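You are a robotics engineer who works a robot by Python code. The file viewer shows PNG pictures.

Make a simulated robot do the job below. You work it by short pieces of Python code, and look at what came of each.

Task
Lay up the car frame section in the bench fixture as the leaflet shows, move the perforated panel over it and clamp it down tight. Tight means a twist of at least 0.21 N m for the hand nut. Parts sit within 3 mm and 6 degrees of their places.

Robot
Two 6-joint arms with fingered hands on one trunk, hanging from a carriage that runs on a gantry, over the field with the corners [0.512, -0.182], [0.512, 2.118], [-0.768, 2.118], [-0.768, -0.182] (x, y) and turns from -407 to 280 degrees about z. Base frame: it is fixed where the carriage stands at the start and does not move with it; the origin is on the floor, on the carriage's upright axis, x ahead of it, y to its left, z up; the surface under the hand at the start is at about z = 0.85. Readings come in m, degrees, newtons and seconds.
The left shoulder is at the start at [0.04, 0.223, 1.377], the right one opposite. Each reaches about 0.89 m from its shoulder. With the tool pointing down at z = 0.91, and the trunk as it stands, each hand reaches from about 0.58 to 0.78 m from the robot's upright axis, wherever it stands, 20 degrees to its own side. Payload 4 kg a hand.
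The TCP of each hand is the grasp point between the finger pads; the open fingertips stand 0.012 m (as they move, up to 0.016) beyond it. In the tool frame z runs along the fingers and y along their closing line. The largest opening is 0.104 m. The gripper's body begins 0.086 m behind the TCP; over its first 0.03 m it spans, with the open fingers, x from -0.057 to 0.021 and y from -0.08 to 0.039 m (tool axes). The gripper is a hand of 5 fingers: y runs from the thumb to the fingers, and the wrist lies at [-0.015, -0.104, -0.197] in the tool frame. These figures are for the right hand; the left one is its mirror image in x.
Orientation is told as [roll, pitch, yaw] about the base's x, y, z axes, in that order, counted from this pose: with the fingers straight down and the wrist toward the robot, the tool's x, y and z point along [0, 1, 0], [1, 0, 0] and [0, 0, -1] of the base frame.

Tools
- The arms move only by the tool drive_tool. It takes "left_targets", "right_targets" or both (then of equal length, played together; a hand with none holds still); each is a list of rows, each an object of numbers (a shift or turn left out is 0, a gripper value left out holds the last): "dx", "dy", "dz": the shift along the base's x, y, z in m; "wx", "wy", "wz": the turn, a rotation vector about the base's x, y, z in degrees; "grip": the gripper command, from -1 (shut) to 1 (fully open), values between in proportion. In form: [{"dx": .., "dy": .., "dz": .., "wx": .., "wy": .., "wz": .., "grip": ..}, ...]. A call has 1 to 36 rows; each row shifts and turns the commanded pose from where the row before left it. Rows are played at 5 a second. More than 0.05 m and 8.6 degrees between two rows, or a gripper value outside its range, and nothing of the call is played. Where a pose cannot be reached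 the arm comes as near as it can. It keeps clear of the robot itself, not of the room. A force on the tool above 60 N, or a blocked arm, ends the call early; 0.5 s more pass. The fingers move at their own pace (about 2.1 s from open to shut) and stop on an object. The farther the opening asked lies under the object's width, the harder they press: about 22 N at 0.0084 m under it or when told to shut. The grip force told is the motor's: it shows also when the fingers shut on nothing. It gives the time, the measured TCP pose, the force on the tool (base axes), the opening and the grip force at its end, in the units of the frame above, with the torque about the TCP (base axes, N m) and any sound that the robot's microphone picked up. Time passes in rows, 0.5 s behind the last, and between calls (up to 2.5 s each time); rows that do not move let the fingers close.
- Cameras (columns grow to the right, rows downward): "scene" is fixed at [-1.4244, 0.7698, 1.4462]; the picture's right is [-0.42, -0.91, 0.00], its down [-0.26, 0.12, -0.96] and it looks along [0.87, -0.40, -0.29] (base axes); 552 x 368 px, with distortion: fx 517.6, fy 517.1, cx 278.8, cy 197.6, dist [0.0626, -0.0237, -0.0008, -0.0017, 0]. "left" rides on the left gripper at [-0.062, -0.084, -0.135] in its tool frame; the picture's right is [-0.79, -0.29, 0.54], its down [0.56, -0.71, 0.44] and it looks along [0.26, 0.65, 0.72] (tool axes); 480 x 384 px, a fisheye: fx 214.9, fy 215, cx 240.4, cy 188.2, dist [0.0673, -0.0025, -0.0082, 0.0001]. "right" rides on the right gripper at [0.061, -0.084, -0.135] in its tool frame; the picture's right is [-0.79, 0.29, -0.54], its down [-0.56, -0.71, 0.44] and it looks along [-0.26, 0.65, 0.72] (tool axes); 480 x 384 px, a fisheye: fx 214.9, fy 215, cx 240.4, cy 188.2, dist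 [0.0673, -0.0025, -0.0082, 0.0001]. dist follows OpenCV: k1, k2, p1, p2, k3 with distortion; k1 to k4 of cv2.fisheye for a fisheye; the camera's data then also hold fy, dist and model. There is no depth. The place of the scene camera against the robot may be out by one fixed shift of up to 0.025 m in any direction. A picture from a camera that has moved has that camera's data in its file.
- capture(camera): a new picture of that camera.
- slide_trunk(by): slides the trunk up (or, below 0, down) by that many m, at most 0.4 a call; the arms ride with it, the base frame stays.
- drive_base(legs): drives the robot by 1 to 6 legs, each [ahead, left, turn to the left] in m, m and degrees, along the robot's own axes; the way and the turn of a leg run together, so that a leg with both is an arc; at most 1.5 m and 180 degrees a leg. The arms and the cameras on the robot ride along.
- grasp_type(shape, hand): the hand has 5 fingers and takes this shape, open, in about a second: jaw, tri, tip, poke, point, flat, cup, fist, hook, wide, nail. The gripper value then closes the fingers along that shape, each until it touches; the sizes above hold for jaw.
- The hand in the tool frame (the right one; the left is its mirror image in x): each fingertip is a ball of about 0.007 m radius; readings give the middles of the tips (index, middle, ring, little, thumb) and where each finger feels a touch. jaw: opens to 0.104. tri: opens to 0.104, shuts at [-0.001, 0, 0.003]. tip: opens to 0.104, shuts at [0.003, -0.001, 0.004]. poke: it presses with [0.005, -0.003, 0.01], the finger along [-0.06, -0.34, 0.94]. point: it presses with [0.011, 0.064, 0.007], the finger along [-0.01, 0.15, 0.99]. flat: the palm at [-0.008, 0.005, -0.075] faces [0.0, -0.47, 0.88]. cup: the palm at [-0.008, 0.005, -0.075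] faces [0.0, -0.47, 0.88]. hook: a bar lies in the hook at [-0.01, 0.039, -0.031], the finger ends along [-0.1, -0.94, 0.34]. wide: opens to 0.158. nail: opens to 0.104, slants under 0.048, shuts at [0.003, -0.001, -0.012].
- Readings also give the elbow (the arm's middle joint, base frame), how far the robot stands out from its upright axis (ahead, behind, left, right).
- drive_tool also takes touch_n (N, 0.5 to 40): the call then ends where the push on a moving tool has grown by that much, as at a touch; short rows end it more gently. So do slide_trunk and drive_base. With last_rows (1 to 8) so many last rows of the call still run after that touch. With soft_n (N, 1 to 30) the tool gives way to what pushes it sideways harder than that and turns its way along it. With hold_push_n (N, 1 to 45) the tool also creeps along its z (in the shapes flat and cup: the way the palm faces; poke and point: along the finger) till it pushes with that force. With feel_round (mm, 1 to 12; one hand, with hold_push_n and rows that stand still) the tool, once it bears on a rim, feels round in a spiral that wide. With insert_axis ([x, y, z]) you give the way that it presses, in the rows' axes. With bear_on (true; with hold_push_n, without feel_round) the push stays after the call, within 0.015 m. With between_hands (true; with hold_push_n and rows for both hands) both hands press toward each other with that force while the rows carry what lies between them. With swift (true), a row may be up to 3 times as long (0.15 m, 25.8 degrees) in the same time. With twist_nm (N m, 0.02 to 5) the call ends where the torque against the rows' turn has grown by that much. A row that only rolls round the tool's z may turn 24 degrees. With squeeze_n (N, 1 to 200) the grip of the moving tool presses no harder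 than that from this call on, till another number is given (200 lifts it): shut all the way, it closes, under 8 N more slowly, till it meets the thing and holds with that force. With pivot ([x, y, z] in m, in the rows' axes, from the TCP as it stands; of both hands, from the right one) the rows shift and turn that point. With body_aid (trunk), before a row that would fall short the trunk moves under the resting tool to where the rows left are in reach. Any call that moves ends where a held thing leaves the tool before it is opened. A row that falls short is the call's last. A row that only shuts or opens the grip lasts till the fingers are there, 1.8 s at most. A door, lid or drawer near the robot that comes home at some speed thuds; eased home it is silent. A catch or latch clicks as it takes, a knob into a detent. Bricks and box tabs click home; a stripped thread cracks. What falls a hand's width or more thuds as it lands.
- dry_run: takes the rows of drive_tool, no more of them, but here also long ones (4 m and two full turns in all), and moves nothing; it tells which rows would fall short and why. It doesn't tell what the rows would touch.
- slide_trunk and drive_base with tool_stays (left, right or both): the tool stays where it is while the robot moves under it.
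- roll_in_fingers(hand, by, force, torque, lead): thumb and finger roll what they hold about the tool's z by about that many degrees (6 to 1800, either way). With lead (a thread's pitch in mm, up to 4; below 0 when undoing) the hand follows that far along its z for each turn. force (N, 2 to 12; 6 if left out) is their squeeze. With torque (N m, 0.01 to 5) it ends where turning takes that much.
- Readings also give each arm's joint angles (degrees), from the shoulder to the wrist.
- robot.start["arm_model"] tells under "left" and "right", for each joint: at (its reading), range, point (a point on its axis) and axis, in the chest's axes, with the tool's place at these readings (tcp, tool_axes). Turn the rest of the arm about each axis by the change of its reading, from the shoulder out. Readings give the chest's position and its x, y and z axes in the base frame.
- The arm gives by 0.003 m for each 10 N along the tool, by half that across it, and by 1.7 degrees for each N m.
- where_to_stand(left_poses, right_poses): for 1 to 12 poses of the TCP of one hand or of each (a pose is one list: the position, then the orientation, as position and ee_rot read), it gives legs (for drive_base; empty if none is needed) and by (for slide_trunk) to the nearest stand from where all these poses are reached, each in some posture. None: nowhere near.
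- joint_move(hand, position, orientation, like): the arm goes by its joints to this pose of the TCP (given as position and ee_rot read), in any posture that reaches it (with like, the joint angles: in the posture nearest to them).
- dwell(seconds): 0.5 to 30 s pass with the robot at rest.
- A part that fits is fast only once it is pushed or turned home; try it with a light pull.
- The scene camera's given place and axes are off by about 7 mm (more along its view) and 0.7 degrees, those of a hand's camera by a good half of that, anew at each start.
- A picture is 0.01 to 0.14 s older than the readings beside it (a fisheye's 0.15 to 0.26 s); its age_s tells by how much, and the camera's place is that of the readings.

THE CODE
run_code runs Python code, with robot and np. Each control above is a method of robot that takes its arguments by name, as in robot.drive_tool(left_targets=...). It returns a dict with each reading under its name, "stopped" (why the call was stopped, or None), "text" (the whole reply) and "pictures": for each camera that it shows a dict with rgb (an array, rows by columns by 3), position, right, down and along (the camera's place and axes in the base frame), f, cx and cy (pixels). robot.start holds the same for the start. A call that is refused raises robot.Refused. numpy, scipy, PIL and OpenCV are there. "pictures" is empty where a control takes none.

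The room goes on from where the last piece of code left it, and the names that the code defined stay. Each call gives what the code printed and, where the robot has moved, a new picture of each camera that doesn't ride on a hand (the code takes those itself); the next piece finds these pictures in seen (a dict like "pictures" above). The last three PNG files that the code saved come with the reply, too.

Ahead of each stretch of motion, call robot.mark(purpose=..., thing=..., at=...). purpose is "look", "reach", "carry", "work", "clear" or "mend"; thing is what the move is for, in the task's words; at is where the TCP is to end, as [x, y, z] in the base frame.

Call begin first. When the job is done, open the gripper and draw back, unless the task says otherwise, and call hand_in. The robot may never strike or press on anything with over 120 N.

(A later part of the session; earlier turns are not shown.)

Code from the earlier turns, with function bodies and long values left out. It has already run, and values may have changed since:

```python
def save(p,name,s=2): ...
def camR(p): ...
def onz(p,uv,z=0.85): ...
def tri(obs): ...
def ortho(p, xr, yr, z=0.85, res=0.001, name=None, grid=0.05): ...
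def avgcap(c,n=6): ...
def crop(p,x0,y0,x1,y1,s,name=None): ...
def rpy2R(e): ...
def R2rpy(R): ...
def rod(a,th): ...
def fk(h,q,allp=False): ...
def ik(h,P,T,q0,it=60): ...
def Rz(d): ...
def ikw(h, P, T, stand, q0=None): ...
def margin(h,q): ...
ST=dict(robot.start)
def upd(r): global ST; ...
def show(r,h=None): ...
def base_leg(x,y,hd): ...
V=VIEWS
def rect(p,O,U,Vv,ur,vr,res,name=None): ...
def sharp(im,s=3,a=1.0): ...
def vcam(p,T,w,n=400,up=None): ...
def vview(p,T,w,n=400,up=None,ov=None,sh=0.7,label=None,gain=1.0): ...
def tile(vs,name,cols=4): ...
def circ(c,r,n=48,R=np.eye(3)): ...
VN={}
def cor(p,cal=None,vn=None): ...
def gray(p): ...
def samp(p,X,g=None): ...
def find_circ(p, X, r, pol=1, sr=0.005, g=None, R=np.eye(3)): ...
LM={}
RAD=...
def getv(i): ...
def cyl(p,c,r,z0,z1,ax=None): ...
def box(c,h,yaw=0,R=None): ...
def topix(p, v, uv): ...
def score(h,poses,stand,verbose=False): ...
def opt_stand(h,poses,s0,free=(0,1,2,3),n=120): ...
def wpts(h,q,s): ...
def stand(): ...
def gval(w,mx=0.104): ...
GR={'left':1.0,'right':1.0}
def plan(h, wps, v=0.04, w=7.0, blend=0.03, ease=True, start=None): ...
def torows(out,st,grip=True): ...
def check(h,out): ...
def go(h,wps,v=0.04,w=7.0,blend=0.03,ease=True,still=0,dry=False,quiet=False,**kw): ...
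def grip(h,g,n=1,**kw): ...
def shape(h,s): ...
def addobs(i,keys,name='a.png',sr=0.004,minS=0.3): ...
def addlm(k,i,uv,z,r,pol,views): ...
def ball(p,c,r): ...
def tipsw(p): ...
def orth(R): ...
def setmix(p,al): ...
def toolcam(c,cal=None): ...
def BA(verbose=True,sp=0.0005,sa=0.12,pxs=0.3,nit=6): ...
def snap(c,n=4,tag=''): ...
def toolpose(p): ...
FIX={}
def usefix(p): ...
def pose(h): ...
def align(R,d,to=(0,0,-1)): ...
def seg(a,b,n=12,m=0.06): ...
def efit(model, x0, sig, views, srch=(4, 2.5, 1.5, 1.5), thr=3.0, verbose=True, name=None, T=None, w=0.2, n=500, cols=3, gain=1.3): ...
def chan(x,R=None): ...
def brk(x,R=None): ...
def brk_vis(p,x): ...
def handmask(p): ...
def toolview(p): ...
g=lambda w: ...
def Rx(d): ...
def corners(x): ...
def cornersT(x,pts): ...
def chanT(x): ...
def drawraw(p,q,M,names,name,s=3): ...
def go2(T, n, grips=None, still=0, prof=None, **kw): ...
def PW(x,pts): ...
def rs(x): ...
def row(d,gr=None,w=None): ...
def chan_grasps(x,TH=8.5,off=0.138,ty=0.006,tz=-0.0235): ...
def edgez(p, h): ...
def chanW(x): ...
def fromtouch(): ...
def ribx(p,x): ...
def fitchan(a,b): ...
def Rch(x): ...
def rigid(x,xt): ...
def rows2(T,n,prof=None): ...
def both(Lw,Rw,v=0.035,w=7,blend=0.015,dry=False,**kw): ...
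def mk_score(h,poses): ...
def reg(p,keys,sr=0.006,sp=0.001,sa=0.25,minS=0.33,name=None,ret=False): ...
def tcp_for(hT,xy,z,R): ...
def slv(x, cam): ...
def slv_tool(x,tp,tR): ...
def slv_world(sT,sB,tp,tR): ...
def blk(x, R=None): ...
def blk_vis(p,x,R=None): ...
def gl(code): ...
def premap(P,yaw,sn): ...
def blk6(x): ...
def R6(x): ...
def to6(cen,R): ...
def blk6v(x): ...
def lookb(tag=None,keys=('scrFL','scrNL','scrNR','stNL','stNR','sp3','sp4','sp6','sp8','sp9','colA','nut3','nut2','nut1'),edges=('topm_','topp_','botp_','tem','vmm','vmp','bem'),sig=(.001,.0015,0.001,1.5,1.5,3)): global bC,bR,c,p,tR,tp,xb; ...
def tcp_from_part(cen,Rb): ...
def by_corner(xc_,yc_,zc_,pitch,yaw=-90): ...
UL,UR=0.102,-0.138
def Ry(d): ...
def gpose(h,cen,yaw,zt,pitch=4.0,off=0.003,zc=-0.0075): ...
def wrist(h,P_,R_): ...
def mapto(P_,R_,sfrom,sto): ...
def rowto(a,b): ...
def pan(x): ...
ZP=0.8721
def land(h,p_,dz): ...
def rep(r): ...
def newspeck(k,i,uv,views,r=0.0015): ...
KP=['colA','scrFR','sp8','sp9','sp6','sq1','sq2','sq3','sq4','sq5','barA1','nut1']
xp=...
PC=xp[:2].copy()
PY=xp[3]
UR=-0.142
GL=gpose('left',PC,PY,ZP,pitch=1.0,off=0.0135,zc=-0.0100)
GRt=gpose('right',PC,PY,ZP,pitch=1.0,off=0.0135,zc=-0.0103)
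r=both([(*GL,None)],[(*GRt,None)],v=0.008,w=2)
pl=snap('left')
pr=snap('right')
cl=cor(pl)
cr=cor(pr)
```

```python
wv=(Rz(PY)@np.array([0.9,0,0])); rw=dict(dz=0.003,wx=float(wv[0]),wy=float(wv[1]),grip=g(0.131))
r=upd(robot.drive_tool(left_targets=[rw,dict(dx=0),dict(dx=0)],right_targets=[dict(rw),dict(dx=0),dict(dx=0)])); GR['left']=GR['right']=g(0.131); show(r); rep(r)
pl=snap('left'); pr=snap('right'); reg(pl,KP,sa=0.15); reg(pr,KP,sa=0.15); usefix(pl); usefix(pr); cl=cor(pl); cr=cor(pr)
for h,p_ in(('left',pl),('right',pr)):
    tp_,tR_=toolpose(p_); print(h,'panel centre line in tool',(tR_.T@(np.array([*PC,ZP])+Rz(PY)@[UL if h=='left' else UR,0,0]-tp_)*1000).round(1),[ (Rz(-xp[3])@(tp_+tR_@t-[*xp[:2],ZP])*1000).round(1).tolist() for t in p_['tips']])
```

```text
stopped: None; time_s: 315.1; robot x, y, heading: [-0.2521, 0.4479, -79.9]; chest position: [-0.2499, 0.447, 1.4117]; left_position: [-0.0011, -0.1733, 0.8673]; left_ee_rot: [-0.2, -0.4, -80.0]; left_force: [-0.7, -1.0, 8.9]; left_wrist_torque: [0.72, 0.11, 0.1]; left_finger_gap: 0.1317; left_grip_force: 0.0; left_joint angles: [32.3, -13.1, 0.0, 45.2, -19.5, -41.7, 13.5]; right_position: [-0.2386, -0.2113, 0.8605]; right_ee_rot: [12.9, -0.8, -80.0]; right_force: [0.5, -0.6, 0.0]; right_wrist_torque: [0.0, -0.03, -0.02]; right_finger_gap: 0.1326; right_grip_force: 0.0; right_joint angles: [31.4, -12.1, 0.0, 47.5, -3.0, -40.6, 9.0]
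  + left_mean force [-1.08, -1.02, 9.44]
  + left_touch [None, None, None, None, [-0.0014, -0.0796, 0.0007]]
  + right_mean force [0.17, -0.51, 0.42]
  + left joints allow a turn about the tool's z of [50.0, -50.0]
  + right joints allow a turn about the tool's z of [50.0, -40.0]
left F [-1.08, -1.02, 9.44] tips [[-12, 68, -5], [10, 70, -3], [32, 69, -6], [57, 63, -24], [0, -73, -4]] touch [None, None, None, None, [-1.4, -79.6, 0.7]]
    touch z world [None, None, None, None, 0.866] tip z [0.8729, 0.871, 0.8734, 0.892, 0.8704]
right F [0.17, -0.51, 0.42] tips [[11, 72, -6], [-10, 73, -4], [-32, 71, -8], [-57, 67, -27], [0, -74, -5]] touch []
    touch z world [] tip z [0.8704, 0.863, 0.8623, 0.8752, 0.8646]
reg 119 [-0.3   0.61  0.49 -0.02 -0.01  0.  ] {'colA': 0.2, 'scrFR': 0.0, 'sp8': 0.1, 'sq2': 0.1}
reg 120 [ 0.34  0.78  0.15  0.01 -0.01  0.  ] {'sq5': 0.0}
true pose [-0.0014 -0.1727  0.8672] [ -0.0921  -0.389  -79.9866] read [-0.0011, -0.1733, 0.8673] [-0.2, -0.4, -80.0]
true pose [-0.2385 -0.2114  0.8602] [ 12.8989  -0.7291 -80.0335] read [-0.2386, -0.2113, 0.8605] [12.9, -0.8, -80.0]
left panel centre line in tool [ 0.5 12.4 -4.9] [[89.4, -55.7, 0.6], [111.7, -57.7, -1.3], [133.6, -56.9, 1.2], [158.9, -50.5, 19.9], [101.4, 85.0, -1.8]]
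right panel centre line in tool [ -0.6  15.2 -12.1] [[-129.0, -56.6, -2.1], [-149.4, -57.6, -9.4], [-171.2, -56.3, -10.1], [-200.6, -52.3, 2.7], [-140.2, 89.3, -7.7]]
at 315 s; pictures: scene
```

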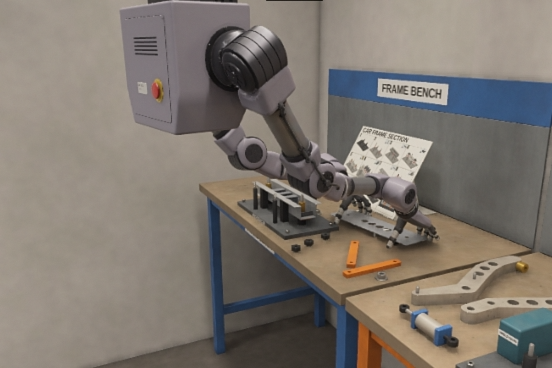

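```python
ev=Rz(PY)@np.array([0,1.,0])
r=upd(robot.drive_tool(left_targets=[dict(dx=float(-0.0025*ev[0]),dy=float(-0.0025*ev[1]),grip=g(0.122)),dict(dx=0),dict(dx=0)],right_targets=[dict(dx=float(-0.002*ev[0]),dy=float(-0.002*ev[1]),dz=0.0015),dict(dx=0),dict(dx=0)])); GR['left']=g(0.122); show(r); rep(r)
def lookp():
    global pl,pr,cl,cr
    pl=snap('left'); pr=snap('right'); reg(pl,KP,sa=0.15); reg(pr,KP,sa=0.15); usefix(pl); usefix(pr); cl=cor(pl); cr=cor(pr)
    for h,p_ in(('left',pl),('right',pr)):
        tp_,tR_=toolpose(p_); print(h,'panel centre line in tool',(tR_.T@(np.array([*PC,ZP])+Rz(PY)@[UL if h=='left' else UR,0,0]-tp_)*1000).round(1),[ (Rz(-xp[3])@(tp_+tR_@t-[*xp[:2],ZP])*1000).round(1).tolist() for t in p_['tips']])
lookp()
```

```text
stopped: None; time_s: 316.9; robot x, y, heading: [-0.2521, 0.4479, -79.9]; chest position: [-0.2498, 0.4474, 1.4117]; left_position: [-0.0001, -0.1741, 0.8621]; left_ee_rot: [0.0, -1.5, -80.2]; left_force: [0.2, 0.0, -1.5]; left_wrist_torque: [0.03, 0.01, 0.0]; left_finger_gap: 0.1218; left_grip_force: 0.0; left_joint angles: [32.3, -13.0, 0.0, 44.0, -20.2, -39.4, 14.1]; right_position: [-0.2386, -0.2141, 0.8615]; right_ee_rot: [12.9, -0.8, -80.0]; right_force: [0.5, 0.0, 0.1]; right_wrist_torque: [0.03, -0.01, -0.01]; right_finger_gap: 0.1328; right_grip_force: 0.0; right_joint angles: [32.3, -12.0, 0.0, 46.4, -2.9, -40.3, 9.1]
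  + left_mean force [-0.24, 0.54, 2.59]
  + right_mean force [-0.19, 0.31, 0.1]
  + left joints allow a turn about the tool's z of [50.0, -40.0]
  + right joints allow a turn about the tool's z of [50.0, -40.0]
left F [-0.24, 0.54, 2.59] tips [[-12, 66, -2], [10, 68, -1], [32, 69, -4], [57, 63, -24], [0, -68, -3]] touch []
    touch z world [] tip z [0.8663, 0.8651, 0.8682, 0.8881, 0.8636]
right F [-0.19, 0.31, 0.1] tips [[11, 72, -6], [-10, 73, -4], [-32, 71, -8], [-57, 67, -27], [0, -74, -5]] touch []
    touch z world [] tip z [0.8714, 0.864, 0.8633, 0.8762, 0.8656]
reg 121 [ 0.13  1.11  0.14 -0.01 -0.02  0.  ] {'colA': 0.1, 'scrFR': 0.0, 'sp8': 0.2, 'sq2': 0.1}
reg 122 [-0.38  2.07 -0.07  0.    0.    0.04] {'sq5': 0.1}
true pose [-0.0005 -0.1732  0.8619] [  0.0479  -1.4683 -80.1514] read [-0.0001, -0.1741, 0.8621] [0.0, -1.5, -80.2]
true pose [-0.2387 -0.2134  0.8616] [ 12.8575  -0.7582 -79.9937] read [-0.2386, -0.2141, 0.8615] [12.9, -0.8, -80.0]
left panel centre line in tool [-0.3 11.9 -9.9] [[90.2, -54.4, -6.0], [111.9, -56.8, -7.2], [134.5, -56.8, -4.1], [159.6, -50.7, 15.9], [102.2, 79.6, -8.6]]
right panel centre line in tool [ -0.5  13.2 -10.6] [[-129.4, -58.6, -0.6], [-149.9, -59.5, -8.0], [-171.7, -58.3, -8.6], [-201.0, -54.3, 4.2], [-140.8, 87.3, -6.3]]
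at 317 s; pictures: scene
```

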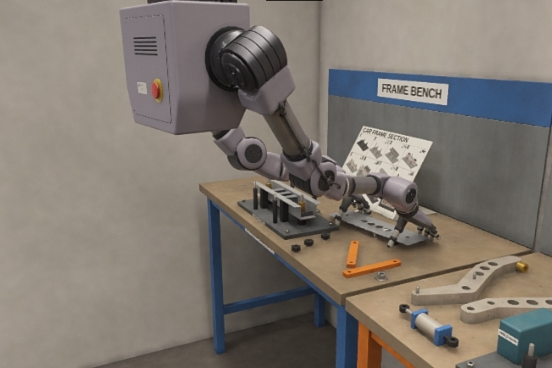

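```python
robot.mark(purpose="reach", thing="perforated panel", at=[0.0,-0.174,0.862])
rows=[dict(grip=g(0.07)),dict(dx=0),dict(dx=0)]
r=upd(robot.drive_tool(left_targets=rows,right_targets=[dict(k) for k in rows],squeeze_n=200)); GR['left']=GR['right']=g(0.07); show(r); rep(r)
```

```text
stopped: None; time_s: 319.0; robot x, y, heading: [-0.2521, 0.4478, -79.9]; chest position: [-0.2499, 0.4473, 1.4117]; left_position: [0.0001, -0.1743, 0.8622]; left_ee_rot: [0.1, -1.4, -80.1]; left_force: [0.3, 0.6, 0.3]; left_wrist_torque: [0.12, -0.08, 0.0]; left_finger_gap: 0.0861; left_grip_force: 21.8; left_joint angles: [32.4, -13.0, 0.0, 43.8, -20.3, -39.5, 14.2]; right_position: [-0.2382, -0.2163, 0.8648]; right_ee_rot: [12.8, -0.7, -79.9]; right_force: [-0.5, 0.7, 4.5]; right_wrist_torque: [0.05, 0.02, 0.11]; right_finger_gap: 0.09; right_grip_force: 22.1; right_joint angles: [32.3, -12.0, 0.0, 46.8, -2.8, -40.7, 8.8]
  + left_mean force [0.12, -0.1, 0.27]
  + left_touch [[-0.011, 0.05, -0.0095], [0.0098, 0.0509, -0.0065], [0.0306, 0.0494, -0.0071], [0.0532, 0.0448, -0.0086], [-0.0002, -0.0501, -0.0094]]
  + right_mean force [-0.08, 0.43, 3.39]
  + right_touch [[0.011, 0.0523, -0.0059], [-0.0104, 0.0523, -0.0073], [-0.0314, 0.0544, -0.004], None, [0.0013, -0.0481, -0.0089]]
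  + left joints allow a turn about the tool's z of [50.0, -40.0]
  + right joints allow a turn about the tool's z of [50.0, -40.0]
left F [0.12, -0.1, 0.27] tips [[-11, 54, 3], [9, 46, 4], [30, 52, 2], [53, 44, -13], [0, -56, 2]] touch [[-11.0, 50.0, -9.5], [9.8, 50.9, -6.5], [30.6, 49.4, -7.1], [53.2, 44.8, -8.6], [-0.2, -50.1, -9.4]]
    touch z world [0.8729, 0.87, 0.8706, 0.872, 0.8704] tip z [0.8602, 0.8592, 0.8617, 0.8767, 0.8592]
right F [-0.08, 0.43, 3.39] tips [[12, 58, 3], [-10, 49, 4], [-31, 53, 1], [-53, 48, -15], [-1, -55, 3]] touch [[11.0, 52.3, -5.9], [-10.4, 52.3, -7.3], [-31.4, 54.4, -4.0], None, [1.3, -48.1, -8.9]]
    touch z world [0.8736, 0.8703, 0.8624, None, 0.8732] tip z [0.8656, 0.8594, 0.858, 0.8684, 0.8611]
at 319 s; pictures: scene
```

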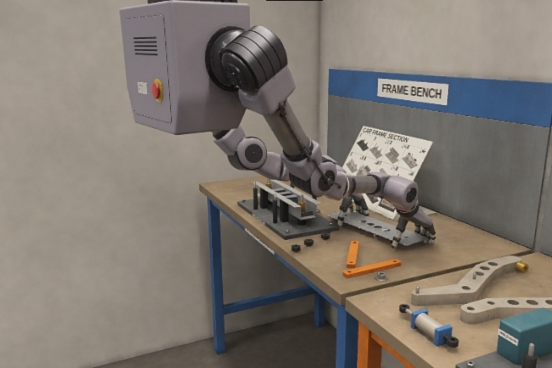

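```python
pl=snap('left'); pr=snap('right'); reg(pl,KP,sa=0.15); reg(pr,KP,sa=0.15); usefix(pl); usefix(pr); cl=cor(pl); cr=cor(pr)
xp=efit(pan,[PC[0]-0.002,PC[1]+0.010,0.872,PY,0,0],[.003,.004,.001,1,0.5,0.3],[(cl,['Nc','Fc','b0','b1','b2','b3']),(cr,['Nc','Fc','hR','b1','b2','b3'])],srch=(5,3,1.5,1.2))
sup=box((0.061,-0.201,0.86),(0.005,0.045,0.01))+box((-0.139,-0.201,0.86),(0.005,0.045,0.01))+box((-0.039,-0.201,0.86),(0.1,0.005,0.01))
M=pan(xp)
tile([vview(c_,xp[:3],0.38,800,ov=[M[k] for k in('N','F','L','R','hL','hR')]+[(k,(255,0,0)) for k in sup],gain=1.3) for c_ in(cl,cr)],'a.png',2)
s=stand(); b=Rz(-s[2])[:2,:2]@(xp[:2]-s[:2]); print(s,b,xp[3]-s[2])
```

```text
reg 123 [-0.    0.38 -0.01 -0.01 -0.04  0.01] {'colA': 0.1, 'scrFR': 0.0, 'sp8': 0.1, 'sq2': 0.0}
reg 124 [-0.82  0.57 -0.19 -0.    0.01  0.04] {'sq5': 0.0}
true pose [-0.0003 -0.1738  0.8624] [  0.141   -1.3095 -80.1167] read [0.0001, -0.1743, 0.8622] [0.1, -1.4, -80.1]
true pose [-0.2385 -0.2161  0.8637] [ 12.7292  -0.6736 -79.8805] read [-0.2382, -0.2163, 0.8648] [12.8, -0.7, -79.9]
fit [-0.1004 -0.1922  0.8717 10.5765 -1.7272  0.224 ] n 236 med px 0.21
[-0.2499, 0.4473, np.float64(-79.76997423420158), 1.4117] [0.6559 0.0336] 90.34650465707001
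at 319 s; pictures: a.png
```

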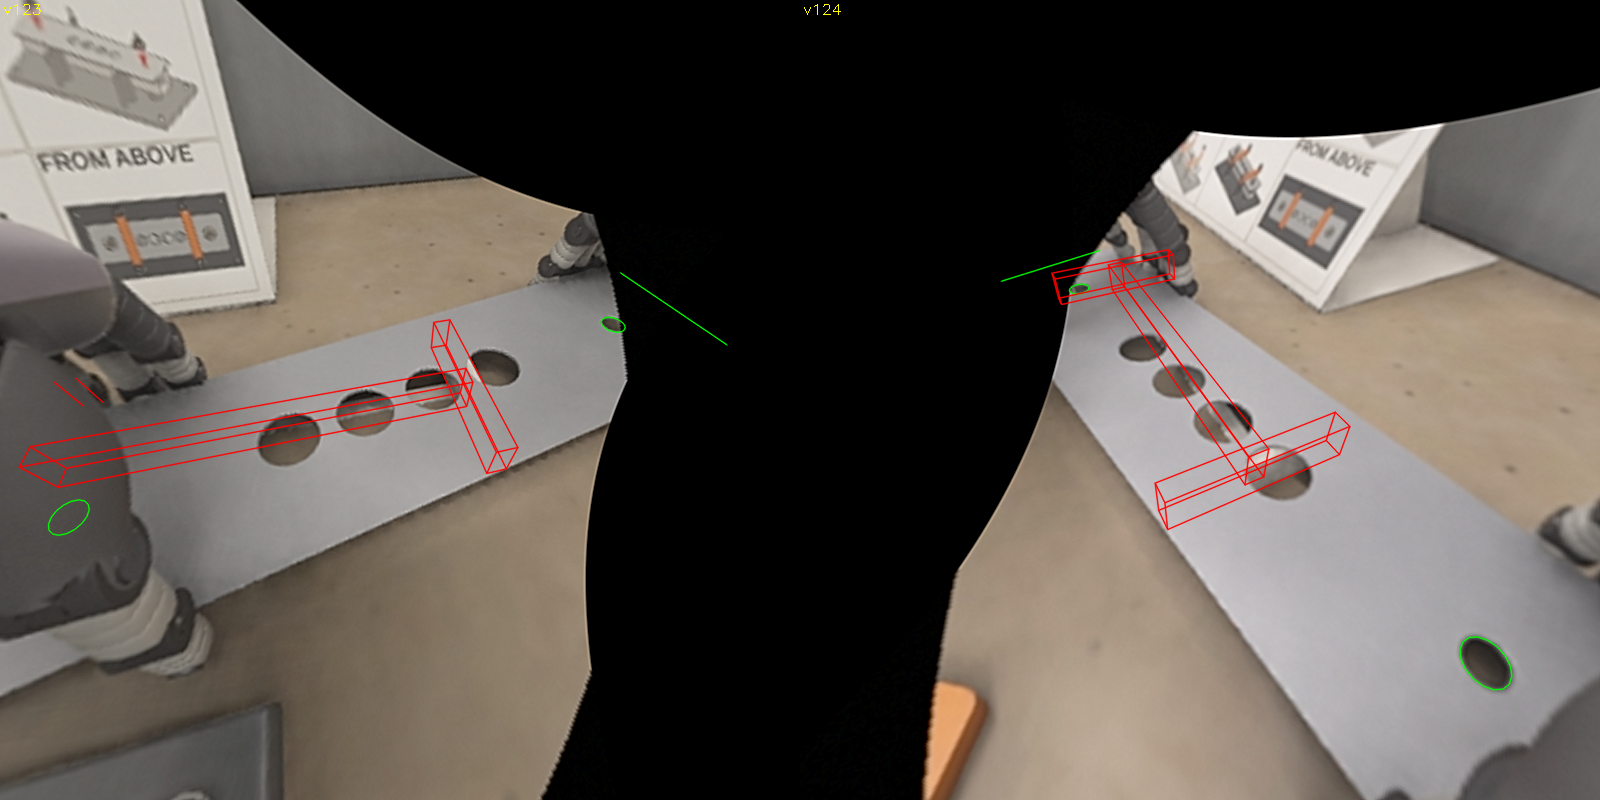

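```python
hd=s[2]-xp[3]; tgt=np.array([-0.095,-0.208])-Rz(hd)[:2,:2]@b
bx,by,bh=ST['robot x, y, heading']; off_=np.array([bx-s[0],by-s[1],bh-s[2]]); print(tgt,hd,off_)
robot.mark(purpose="mend", thing="perforated panel", at=[0.007,-0.208,0.862])
leg=base_leg(tgt[0]+off_[0],tgt[1]+off_[1],hd+off_[2]); print(leg)
r=upd(robot.drive_base(legs=[leg],touch_n=12)); show(r); rep(r)
pl=snap('left'); pr=snap('right'); save(pl,'b.png'); save(pr,'c.png')
```

```text
[-0.1246  0.4481] -90.34650465707001 [-0.0022  0.0005 -0.13  ]
[0.009722513831930304, 0.12510301885497516, -10.57653042286843]
stopped: None; time_s: 322.7; robot x, y, heading: [-0.1257, 0.4505, -90.5]; chest position: [-0.1267, 0.4472, 1.4134]; left_position: [0.0041, -0.2092, 0.8627]; left_ee_rot: [0.2, -1.4, -91.0]; left_force: [-0.2, -0.5, 1.5]; left_wrist_torque: [0.05, -0.1, -0.04]; left_finger_gap: 0.086; left_grip_force: 22.0; left_joint angles: [32.3, -13.0, 0.0, 43.9, -20.4, -39.5, 14.2]; right_position: [-0.2397, -0.2067, 0.8637]; right_ee_rot: [13.0, -0.8, -90.6]; right_force: [-1.9, 0.0, 5.2]; right_wrist_torque: [0.0, -0.03, 0.1]; right_finger_gap: 0.0955; right_grip_force: 22.1; right_joint angles: [32.3, -12.0, 0.0, 46.8, -2.6, -40.7, 8.6]
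  + left_touch [[-0.011, 0.0505, -0.0089], [0.0103, 0.0491, -0.0086], [0.0308, 0.0501, -0.0079], [0.0531, 0.0447, -0.0088], [-0.0012, -0.0502, -0.0097]]
  + right_touch [[0.0113, 0.0522, -0.0064], [-0.011, 0.052, -0.0022], [-0.0297, 0.051, -0.0168], None, [0.0013, -0.0484, -0.008]]
left F [-0.2, -0.5, 1.5] tips [[-11, 54, 3], [9, 46, 4], [30, 52, 2], [53, 44, -13], [0, -56, 2]] touch [[-11.0, 50.5, -8.9], [10.3, 49.1, -8.6], [30.8, 50.1, -7.9], [53.1, 44.7, -8.8], [-1.2, -50.2, -9.7]]
    touch z world [0.8728, 0.8725, 0.8719, 0.8728, 0.8712] tip z [0.8607, 0.8597, 0.8623, 0.8773, 0.8597]
right F [-1.9, 0.0, 5.2] tips [[10, 58, 2], [-10, 49, 4], [-30, 51, 0], [-53, 48, -15], [-1, -55, 3]] touch [[11.3, 52.2, -6.4], [-11.0, 52.0, -2.2], [-29.7, 51.0, -16.8], None, [1.3, -48.4, -8.0]]
    touch z world [0.8732, 0.8641, 0.8741, None, 0.8711] tip z [0.8648, 0.8583, 0.8579, 0.8672, 0.8599]
at 323 s; pictures: scene, b.png, c.png
```

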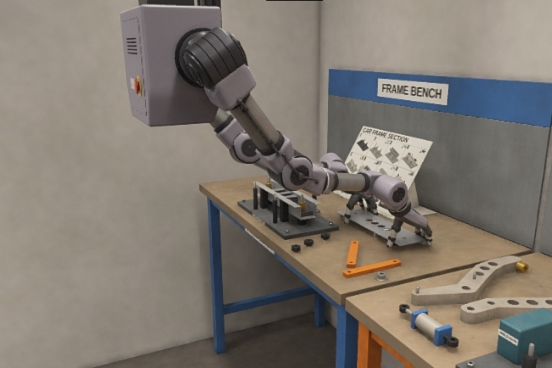

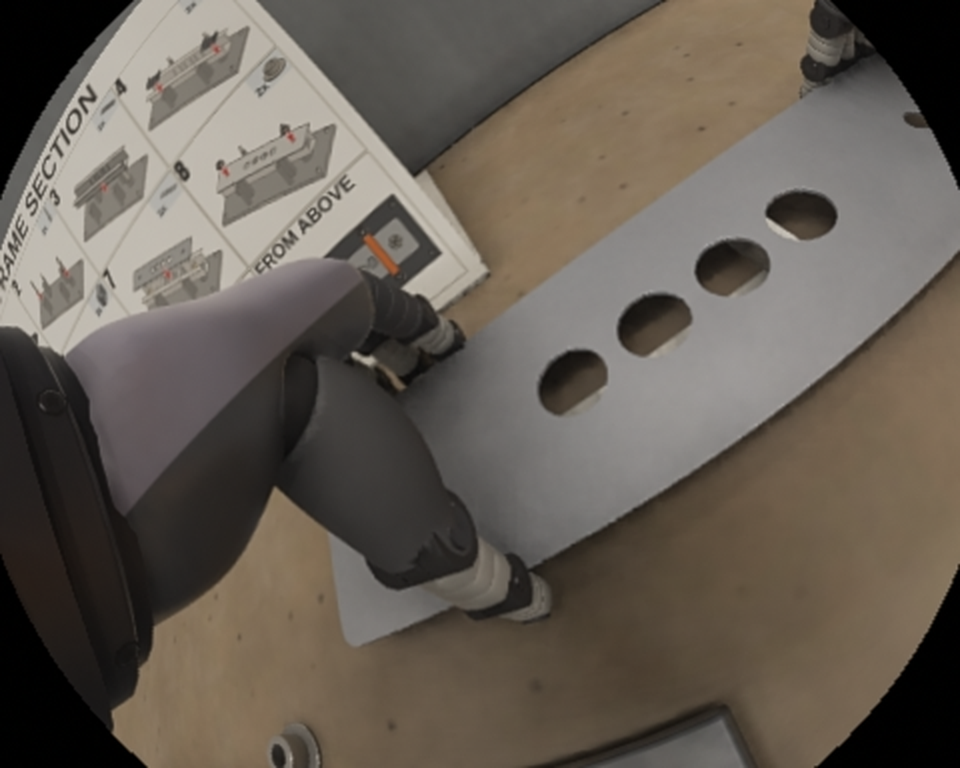

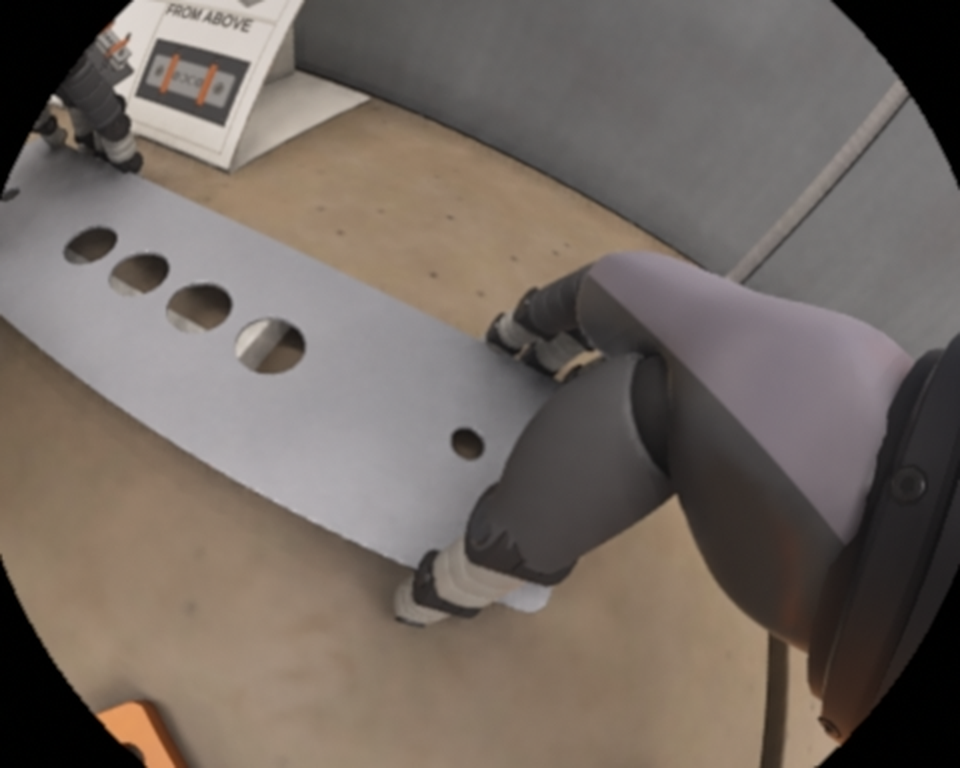

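```python
rows=[dict(grip=g(0.126))]
r=upd(robot.drive_tool(left_targets=rows,right_targets=[dict(k) for k in rows])); GR['left']=GR['right']=g(0.126); show(r)
FIX.pop('left',None); FIX.pop('right',None)
RL=27.0
def eR(h,yaw=0,roll=RL): return Rz(yaw)@Ry(roll if h=='left' else -roll)@rpy2R([0,0,-90])
robot.mark(purpose="reach", thing="perforated panel", at=[0.088,-0.208,0.864])
pL,_=pose('left'); pR_,_=pose('right')
Lw=[(pL+[0.004,0,0.035],None,None),((0.105,-0.208,0.915),eR('left'),g(0.1))]
Rw=[(pR_+[-0.004,0,0.035],None,None),((-0.295,-0.208,0.915),eR('right'),g(0.1))]
r=both(Lw,Rw,v=0.03,w=7,blend=0.012)
shape('left','tip'); shape('right','tip')
```

```text
stopped: None; time_s: 325.0; robot x, y, heading: [-0.1257, 0.4505, -90.5]; chest position: [-0.1265, 0.4476, 1.4134]; left_position: [0.0041, -0.2085, 0.8642]; left_ee_rot: [0.2, -1.4, -91.0]; left_force: [0.2, -1.0, -0.4]; left_wrist_torque: [0.01, 0.02, 0.0]; left_finger_gap: 0.1263; left_grip_force: 0.1; left_joint angles: [32.2, -13.0, 0.0, 44.2, -20.3, -39.6, 14.1]; right_position: [-0.2389, -0.2057, 0.8636]; right_ee_rot: [13.0, -0.8, -90.6]; right_force: [0.3, -0.7, -0.2]; right_wrist_torque: [-0.01, 0.01, 0.0]; right_finger_gap: 0.1272; right_grip_force: 0.2; right_joint angles: [32.1, -12.0, 0.0, 47.1, -2.6, -40.8, 8.6]
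  + left_mean force [-0.11, -0.19, 0.36]
  + right_mean force [-0.03, 0.05, 0.17]
  + left joints allow a turn about the tool's z of [50.0, -40.0]
  + right joints allow a turn about the tool's z of [50.0, -40.0]
check: rows 7 margin 10 err 0.0000 maxx 0.21 elbow z 1.13 wrist 43 [ 31.   7.   0.  60.  34. -56.  -2.]
check: rows 5 margin 11 err 0.0000 maxx -0.26 elbow z 1.13 wrist 43 [ 31.  -1.   0.  61.  25. -54.   1.]
stopped: None; time_s: 326.9; robot x, y, heading: [-0.1257, 0.4505, -90.5]; chest position: [-0.1266, 0.4476, 1.4134]; left_position: [0.1032, -0.2079, 0.9141]; left_ee_rot: [-27.1, 0.1, -89.9]; left_force: [-0.6, -0.1, -0.3]; left_wrist_torque: [-0.01, 0.0, -0.02]; left_finger_gap: 0.098; left_grip_force: 0.1; left_joint angles: [31.0, 6.6, 0.0, 60.4, 34.0, -55.6, -2.1]; right_position: [-0.2965, -0.205, 0.9167]; right_ee_rot: [26.9, -0.1, -89.9]; right_force: [0.3, 0.3, 0.3]; right_wrist_torque: [0.01, 0.03, 0.02]; right_finger_gap: 0.0959; right_grip_force: 0.1; right_joint angles: [30.7, -1.3, 0.0, 61.4, 25.0, -54.9, 1.2]
  + left joints allow a turn about the tool's z of [30.0, -80.0]
  + right joints allow a turn about the tool's z of [80.0, -40.0]
tips [[-0.0112, 0.0561, 0.0042], [0.01, -0.003, -0.0432], [0.0258, -0.0069, -0.0519], [0.0425, -0.0105, -0.0551], [0.0001, -0.0594, 0.001]]
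tips [[0.0113, 0.0559, 0.0044], [-0.01, -0.0026, -0.0421], [-0.0261, -0.0068, -0.0516], [-0.0409, -0.0096, -0.0559], [0.0003, -0.0595, 0.0022]]
at 329 s; pictures: scene
```

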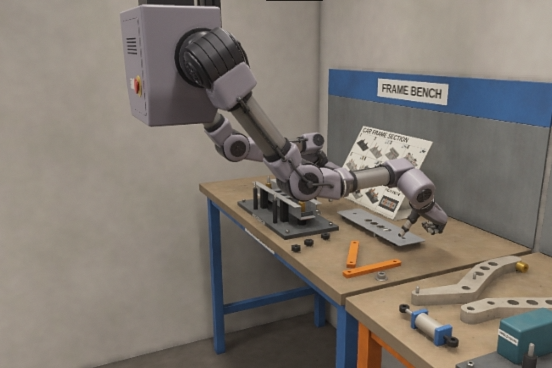

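```python
pl=snap('left'); pr=snap('right'); print(pl['id'],pr['id']); KP2=KP+['scrFL','sp3','sp4','barB1','barA2']
reg(pl,KP2,sa=0.15); reg(pr,KP2,sa=0.15); usefix(pl); usefix(pr); cl=cor(pl); cr=cor(pr)
xp=efit(pan,[-0.098,-0.208,0.872,-0.4,0,0],[.003,.004,.001,1,0.3,0.2],[(cl,['Nc','Fc','hL','b0','b1','b2','b3']),(cr,['Nc','Fc','hR','b0','b1','b2','b3'])],srch=(4,2.5,1.5,1.2))
M=pan(xp)
tile([vview(cl,xp[:3]+[0.1,0,0],0.3,800,ov=[M[k] for k in('N','F','L','R','hL','hR')]+[(k,(255,0,0)) for k in sup],gain=1.3),vview(cr,xp[:3]-[0.1,0,0],0.3,800,ov=[M[k] for k in('N','F','L','R','hL','hR')]+[(k,(255,0,0)) for k in sup],gain=1.3)],'a.png',2)
save(pl,'b.png')
```

```text
127 128
reg 127 [ 0.21 -0.35 -0.29  0.02  0.05 -0.01] {'colA': 0.2, 'scrFR': 0.1, 'sp6': 0.2}
reg 128 [-0.15 -0.49 -0.23 -0.02  0.01 -0.01] {'barA1': 0.0}
true pose [ 0.103  -0.2081  0.9142] [-27.0275   0.0614 -89.8823] read [0.1034, -0.2079, 0.9139] [-27.0, 0.0, -89.8]
true pose [-0.2963 -0.2068  0.9161] [ 26.828   -0.0459 -89.922 ] read [-0.2963, -0.205, 0.9167] [26.9, -0.1, -89.9]
fit [-0.0991 -0.2068  0.8716 -0.4036 -0.702   0.1547] n 278 med px 0.12
at 331 s; pictures: a.png, b.png
```

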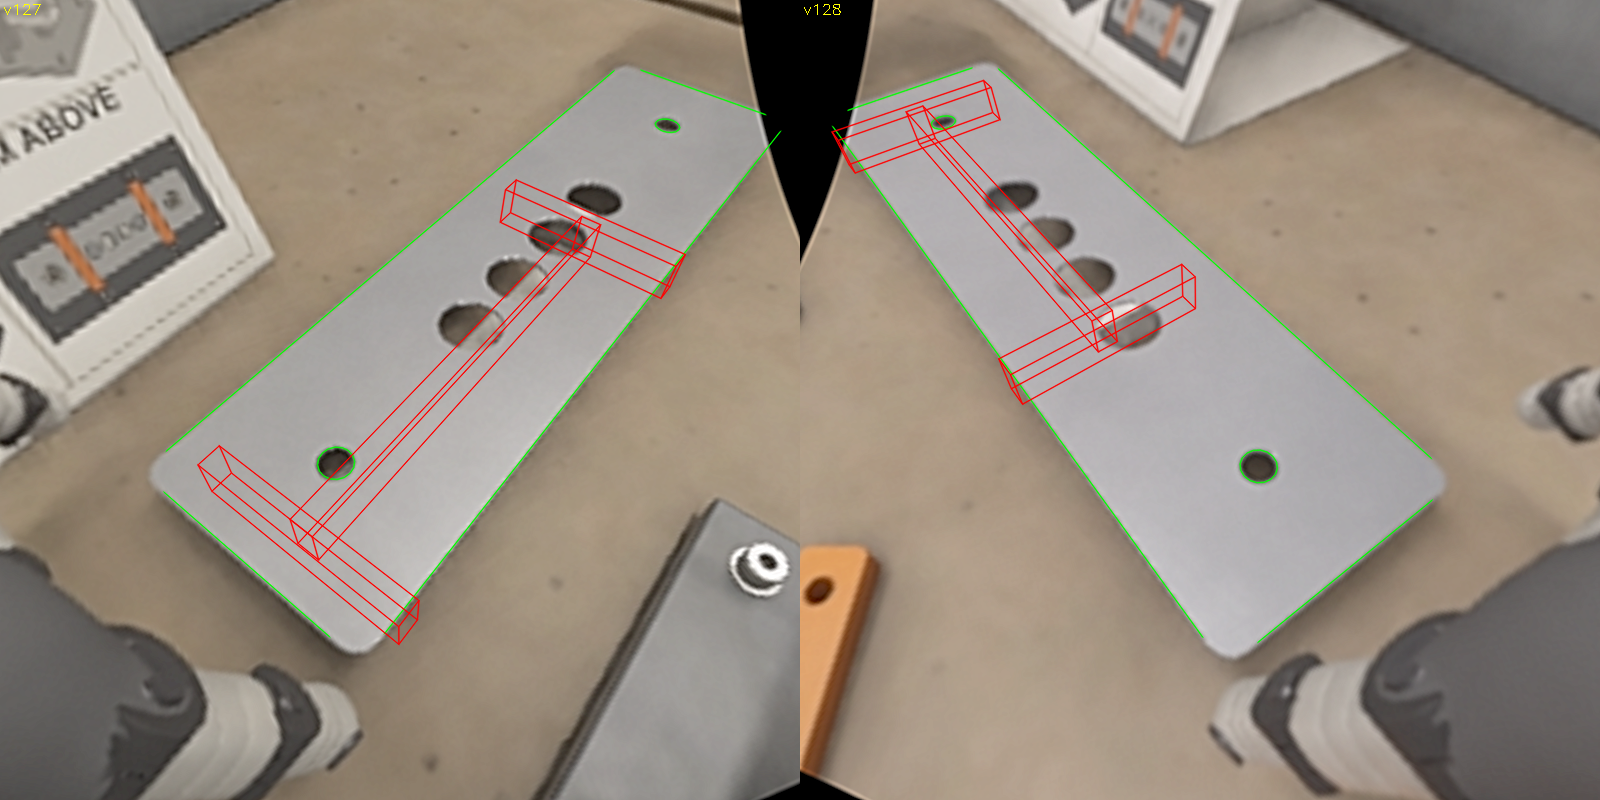

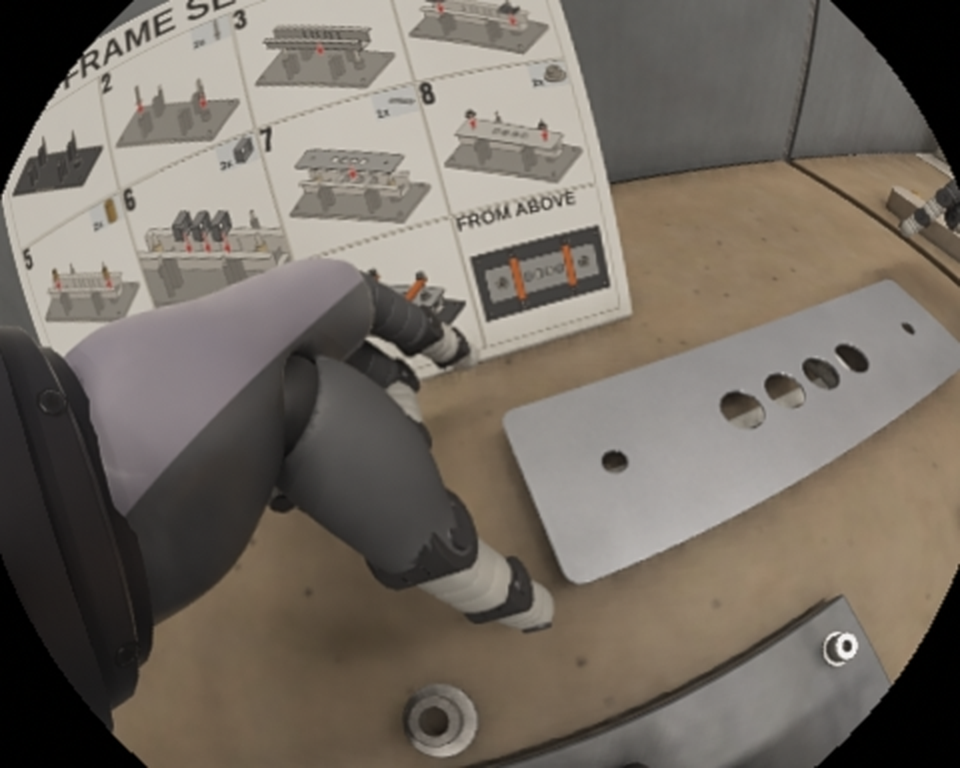

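```python
PC=xp[:2].copy(); PY=xp[3]
def epose(h,du,z,psi=6.0,cen=None,yaw=None):
    cen=PC if cen is None else cen; yaw=PY if yaw is None else yaw; sg=1 if h=='left' else -1
    R=eR(h,yaw)@Rz(-psi*sg)   # turn about the tool's z
    return np.array([cen[0],cen[1],z])+Rz(yaw)@np.array([sg*(0.18+du),0,0]),R
for h in('left','right'):
    P_,R_=epose(h,0.016,0.8622); sg=1 if h=='left' else -1
    print(h,P_,[(R_@np.array(t)*1000).round(1) for t in([-0.0075*sg,0.024,-0.007],[-0.002*sg,-0.024,-0.007])])
Lw=[(epose('left',0.019,0.885)[0],epose('left',0,0)[1],gval(0.03)),(*epose('left',0.016,0.8628),gval(0.016))]
Rw=[(epose('right',0.019,0.885)[0],epose('right',0,0)[1],gval(0.03)),(*epose('right',0.016,0.8628),gval(0.016))]
both(Lw,Rw,v=0.008,w=3,dry=True)
```

```text
left [ 0.0969 -0.2082  0.8622] [array([ -1.4, -24.6,   8.5]), array([-0.7, 23.7,  8.3])]
right [-0.2951 -0.2054  0.8622] [array([  1.1, -24.7,   8.5]), array([ 1. , 23.7,  8.3])]
check: rows 8 margin 27 err 0.0000 maxx 0.20 elbow z 1.14 wrist 46 [ 34.   4.   0.  47.  32. -46.  -1.]
check: rows 8 margin 21 err 0.0000 maxx -0.28 elbow z 1.13 wrist 44 [ 33.  -2.   0.  48.  23. -44.   5.]
every row is in reach
left fingertips at the last pose, as now bent (base frame): [[0.091, -0.265, 0.861], [0.128, -0.204, 0.899], [0.145, -0.199, 0.9], [0.163, -0.195, 0.899], [0.093, -0.15, 0.864]]
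right fingertips at the last pose, as now bent (base frame): [[-0.288, -0.263, 0.861], [-0.324, -0.201, 0.9], [-0.342, -0.196, 0.901], [-0.359, -0.191, 0.899], [-0.287, -0.148, 0.863]]
at 333 s; pictures: scene
```

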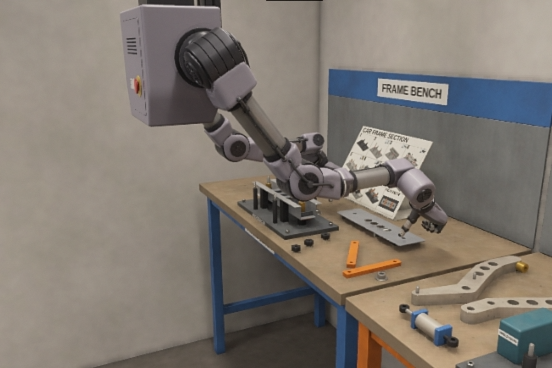

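```python
r=both(Lw,Rw,v=0.008,w=3,touch_n=6); rep(r)
def looke(keys=None):
    global pl,pr,cl,cr
    pl=snap('left'); pr=snap('right'); reg(pl,keys or KP2,sa=0.15); reg(pr,keys or KP2,sa=0.15); usefix(pl); usefix(pr); cl=cor(pl); cr=cor(pr)
looke()
for h,p_ in(('left',pl),('right',pr)):
    tp_,tR_=toolpose(p_); print(h,[ (Rz(-PY)@(tp_+tR_@t-[*PC,ZP])*1000).round(1).tolist() for t in p_['tips'][[0,4]]])
save(pl,'b.png'); save(pr,'c.png')
```

```text
check: rows 8 margin 27 err 0.0000 maxx 0.20 elbow z 1.14 wrist 46 [ 34.   4.   0.  47.  32. -46.  -1.]
check: rows 8 margin 21 err 0.0000 maxx -0.28 elbow z 1.13 wrist 44 [ 33.  -2.   0.  48.  23. -44.   5.]
stopped: None; time_s: 337.8; robot x, y, heading: [-0.1257, 0.4505, -90.5]; chest position: [-0.1265, 0.4476, 1.4134]; left_position: [0.0989, -0.2079, 0.863]; left_ee_rot: [-26.8, 2.8, -85.5]; left_force: [-0.6, 1.1, 0.0]; left_wrist_torque: [0.0, 0.0, 0.04]; left_finger_gap: 0.018; left_grip_force: 0.3; left_joint angles: [34.2, 4.6, 0.0, 46.5, 31.9, -46.4, -1.6]; right_position: [-0.2944, -0.2081, 0.8627]; right_ee_rot: [27.1, 2.5, -95.9]; right_force: [-0.1, 0.4, -0.5]; right_wrist_torque: [-0.02, 0.04, -0.03]; right_finger_gap: 0.0203; right_grip_force: 6.1; right_joint angles: [33.2, -2.4, 0.0, 47.6, 22.9, -44.0, 4.4]
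  + left joints allow a turn about the tool's z of [20.0, -60.0]
  + right joints allow a turn about the tool's z of [60.0, -30.0]
left F [-0.6, 1.1, 0.0] tips [[-7, 12, 3], [10, -4, -48], [26, -7, -56], [42, -10, -63], [0, -15, 2]] touch []
    touch z world [] tip z [0.8629, 0.9017, 0.9013, 0.9005, 0.862]
right F [-0.1, 0.4, -0.5] tips [[7, 11, 3], [-10, -4, -48], [-26, -8, -57], [-42, -10, -62], [0, -16, 2]] touch []
    touch z world [] tip z [0.8625, 0.9012, 0.9024, 0.8992, 0.8616]
reg 129 [-3.21 -1.01 10.59  0.03  0.   -0.13] {'colA': 0.3, 'sp8': 1.5}
reg 130 [ 0.26  0.92  0.26  0.01 -0.01  0.02] {'sq5': 0.1}
true pose [ 0.0949 -0.209   0.8737] [-26.79     2.8827 -85.5635] read [0.0989, -0.2079, 0.863] [-26.8, 2.8, -85.5]
true pose [-0.2947 -0.2067  0.8634] [ 27.0545   2.5964 -95.8012] read [-0.2944, -0.2081, 0.8627] [27.1, 2.5, -95.9]
left [[187.0, -13.2, 1.5], [191.9, 14.2, 0.7]]
right [[-188.6, -13.2, -8.9], [-193.0, 14.3, -9.8]]
at 338 s; pictures: scene, b.png, c.png
```

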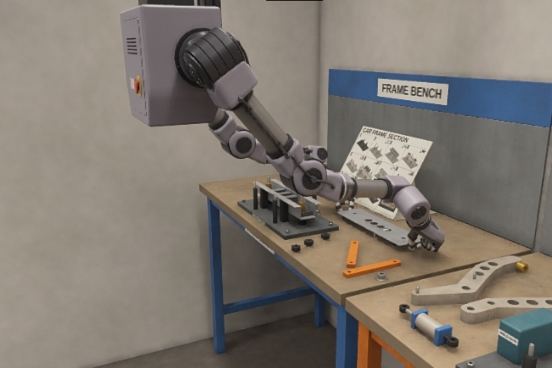

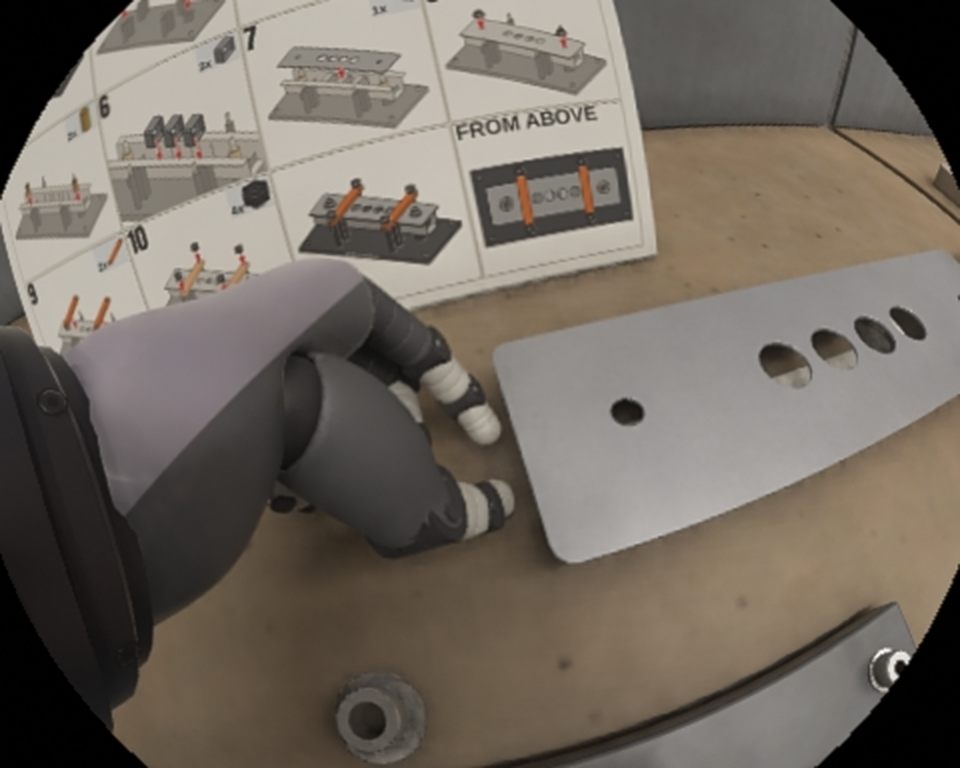

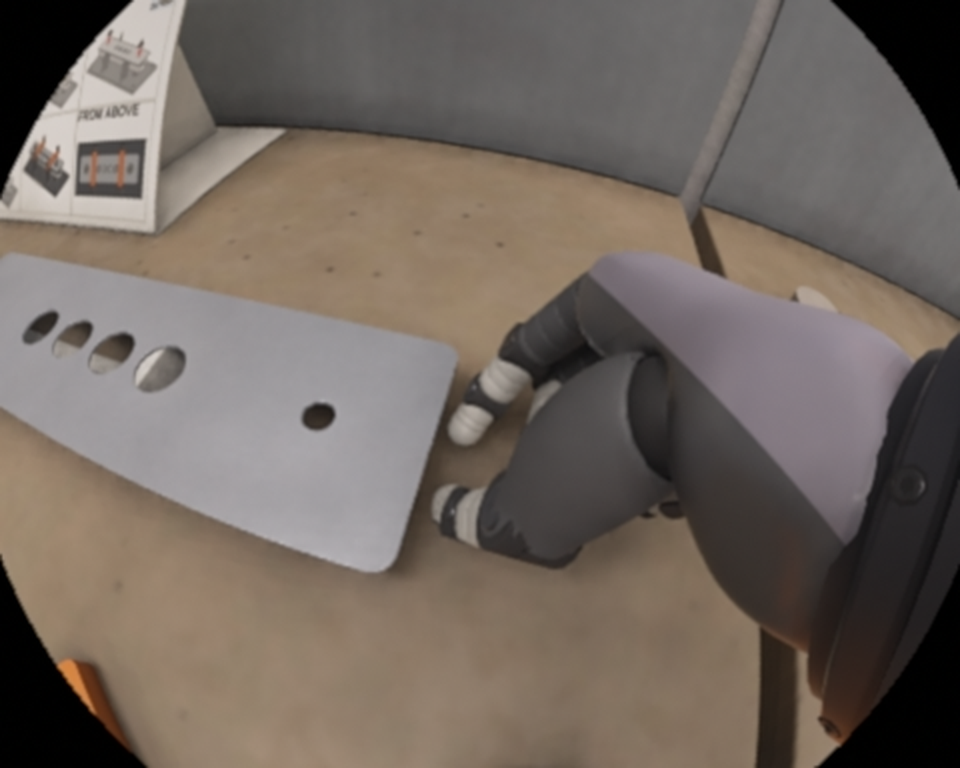

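```python
FIX.pop('left',None); VN.pop(129,None)
def erow(h,din,dz=0,psi=0):
    sg=1 if h=='left' else -1; d_=Rz(PY)@np.array([-sg*din,0,dz]); w=pose(h)[1]@np.array([0,0,-psi*sg])
    return dict(dx=float(d_[0]),dy=float(d_[1]),dz=float(d_[2]),wx=float(w[0]),wy=float(w[1]),wz=float(w[2]))
Lr=[erow('left',0.004,-0.0028,3)]+[erow('left',0.002)]*4+[dict(dx=0)]*2
Rr=[erow('right',0.002,-0.0026,3)]+[erow('right',0.002)]*4+[dict(dx=0)]*2
r=upd(robot.drive_tool(left_targets=Lr,right_targets=Rr)); show(r); rep(r)
pl=snap('left'); pr=snap('right'); save(pl,'b.png'); save(pr,'c.png')
```

```text
stopped: None; time_s: 339.7; robot x, y, heading: [-0.1257, 0.4505, -90.5]; chest position: [-0.1263, 0.4471, 1.4134]; left_position: [0.0888, -0.21, 0.8603]; left_ee_rot: [-26.6, 4.0, -82.4]; left_force: [3.5, -0.6, 4.5]; left_wrist_torque: [0.09, 0.01, 0.01]; left_finger_gap: 0.0176; left_grip_force: 0.1; left_joint angles: [33.6, 2.9, 0.0, 47.1, 27.0, -45.6, 4.2]; right_position: [-0.2857, -0.2073, 0.8617]; right_ee_rot: [26.5, 4.1, -98.4]; right_force: [-3.0, -0.1, 2.8]; right_wrist_torque: [0.05, -0.01, 0.01]; right_finger_gap: 0.016; right_grip_force: 0.1; right_joint angles: [33.4, -4.1, 0.0, 46.9, 17.6, -43.7, 10.1]
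  + left_mean force [3.47, 0.15, 5.07]
  + left_touch [[-0.0129, 0.0197, -0.0057], None, None, None, [0.0045, -0.0173, 0.0084]]
  + right_mean force [-2.95, -0.9, 2.09]
  + right_touch [[0.0129, 0.0185, -0.0049], None, None, None, [-0.0032, -0.019, 0.0079]]
  + left joints allow a turn about the tool's z of [20.0, -60.0]
  + right joints allow a turn about the tool's z of [50.0, -30.0]
left F [3.47, 0.15, 5.07] tips [[-7, 16, 4], [10, -4, -46], [27, -7, -54], [42, -10, -63], [0, -16, 2]] touch [[-12.9, 19.7, -5.7], None, None, None, [4.5, -17.3, 8.4]]
    touch z world [0.8698, None, None, None, 0.852] tip z [0.8588, 0.8974, 0.8968, 0.8982, 0.8596]
right F [-2.95, -0.9, 2.09] tips [[7, 15, 4], [-10, -5, -47], [-26, -7, -55], [-42, -10, -62], [1, -17, 2]] touch [[12.9, 18.5, -4.9], None, None, None, [-3.2, -19.0, 7.9]]
    touch z world [0.8705, None, None, None, 0.8546] tip z [0.8604, 0.8992, 0.9, 0.8991, 0.8611]
at 340 s; pictures: scene, b.png, c.png
```

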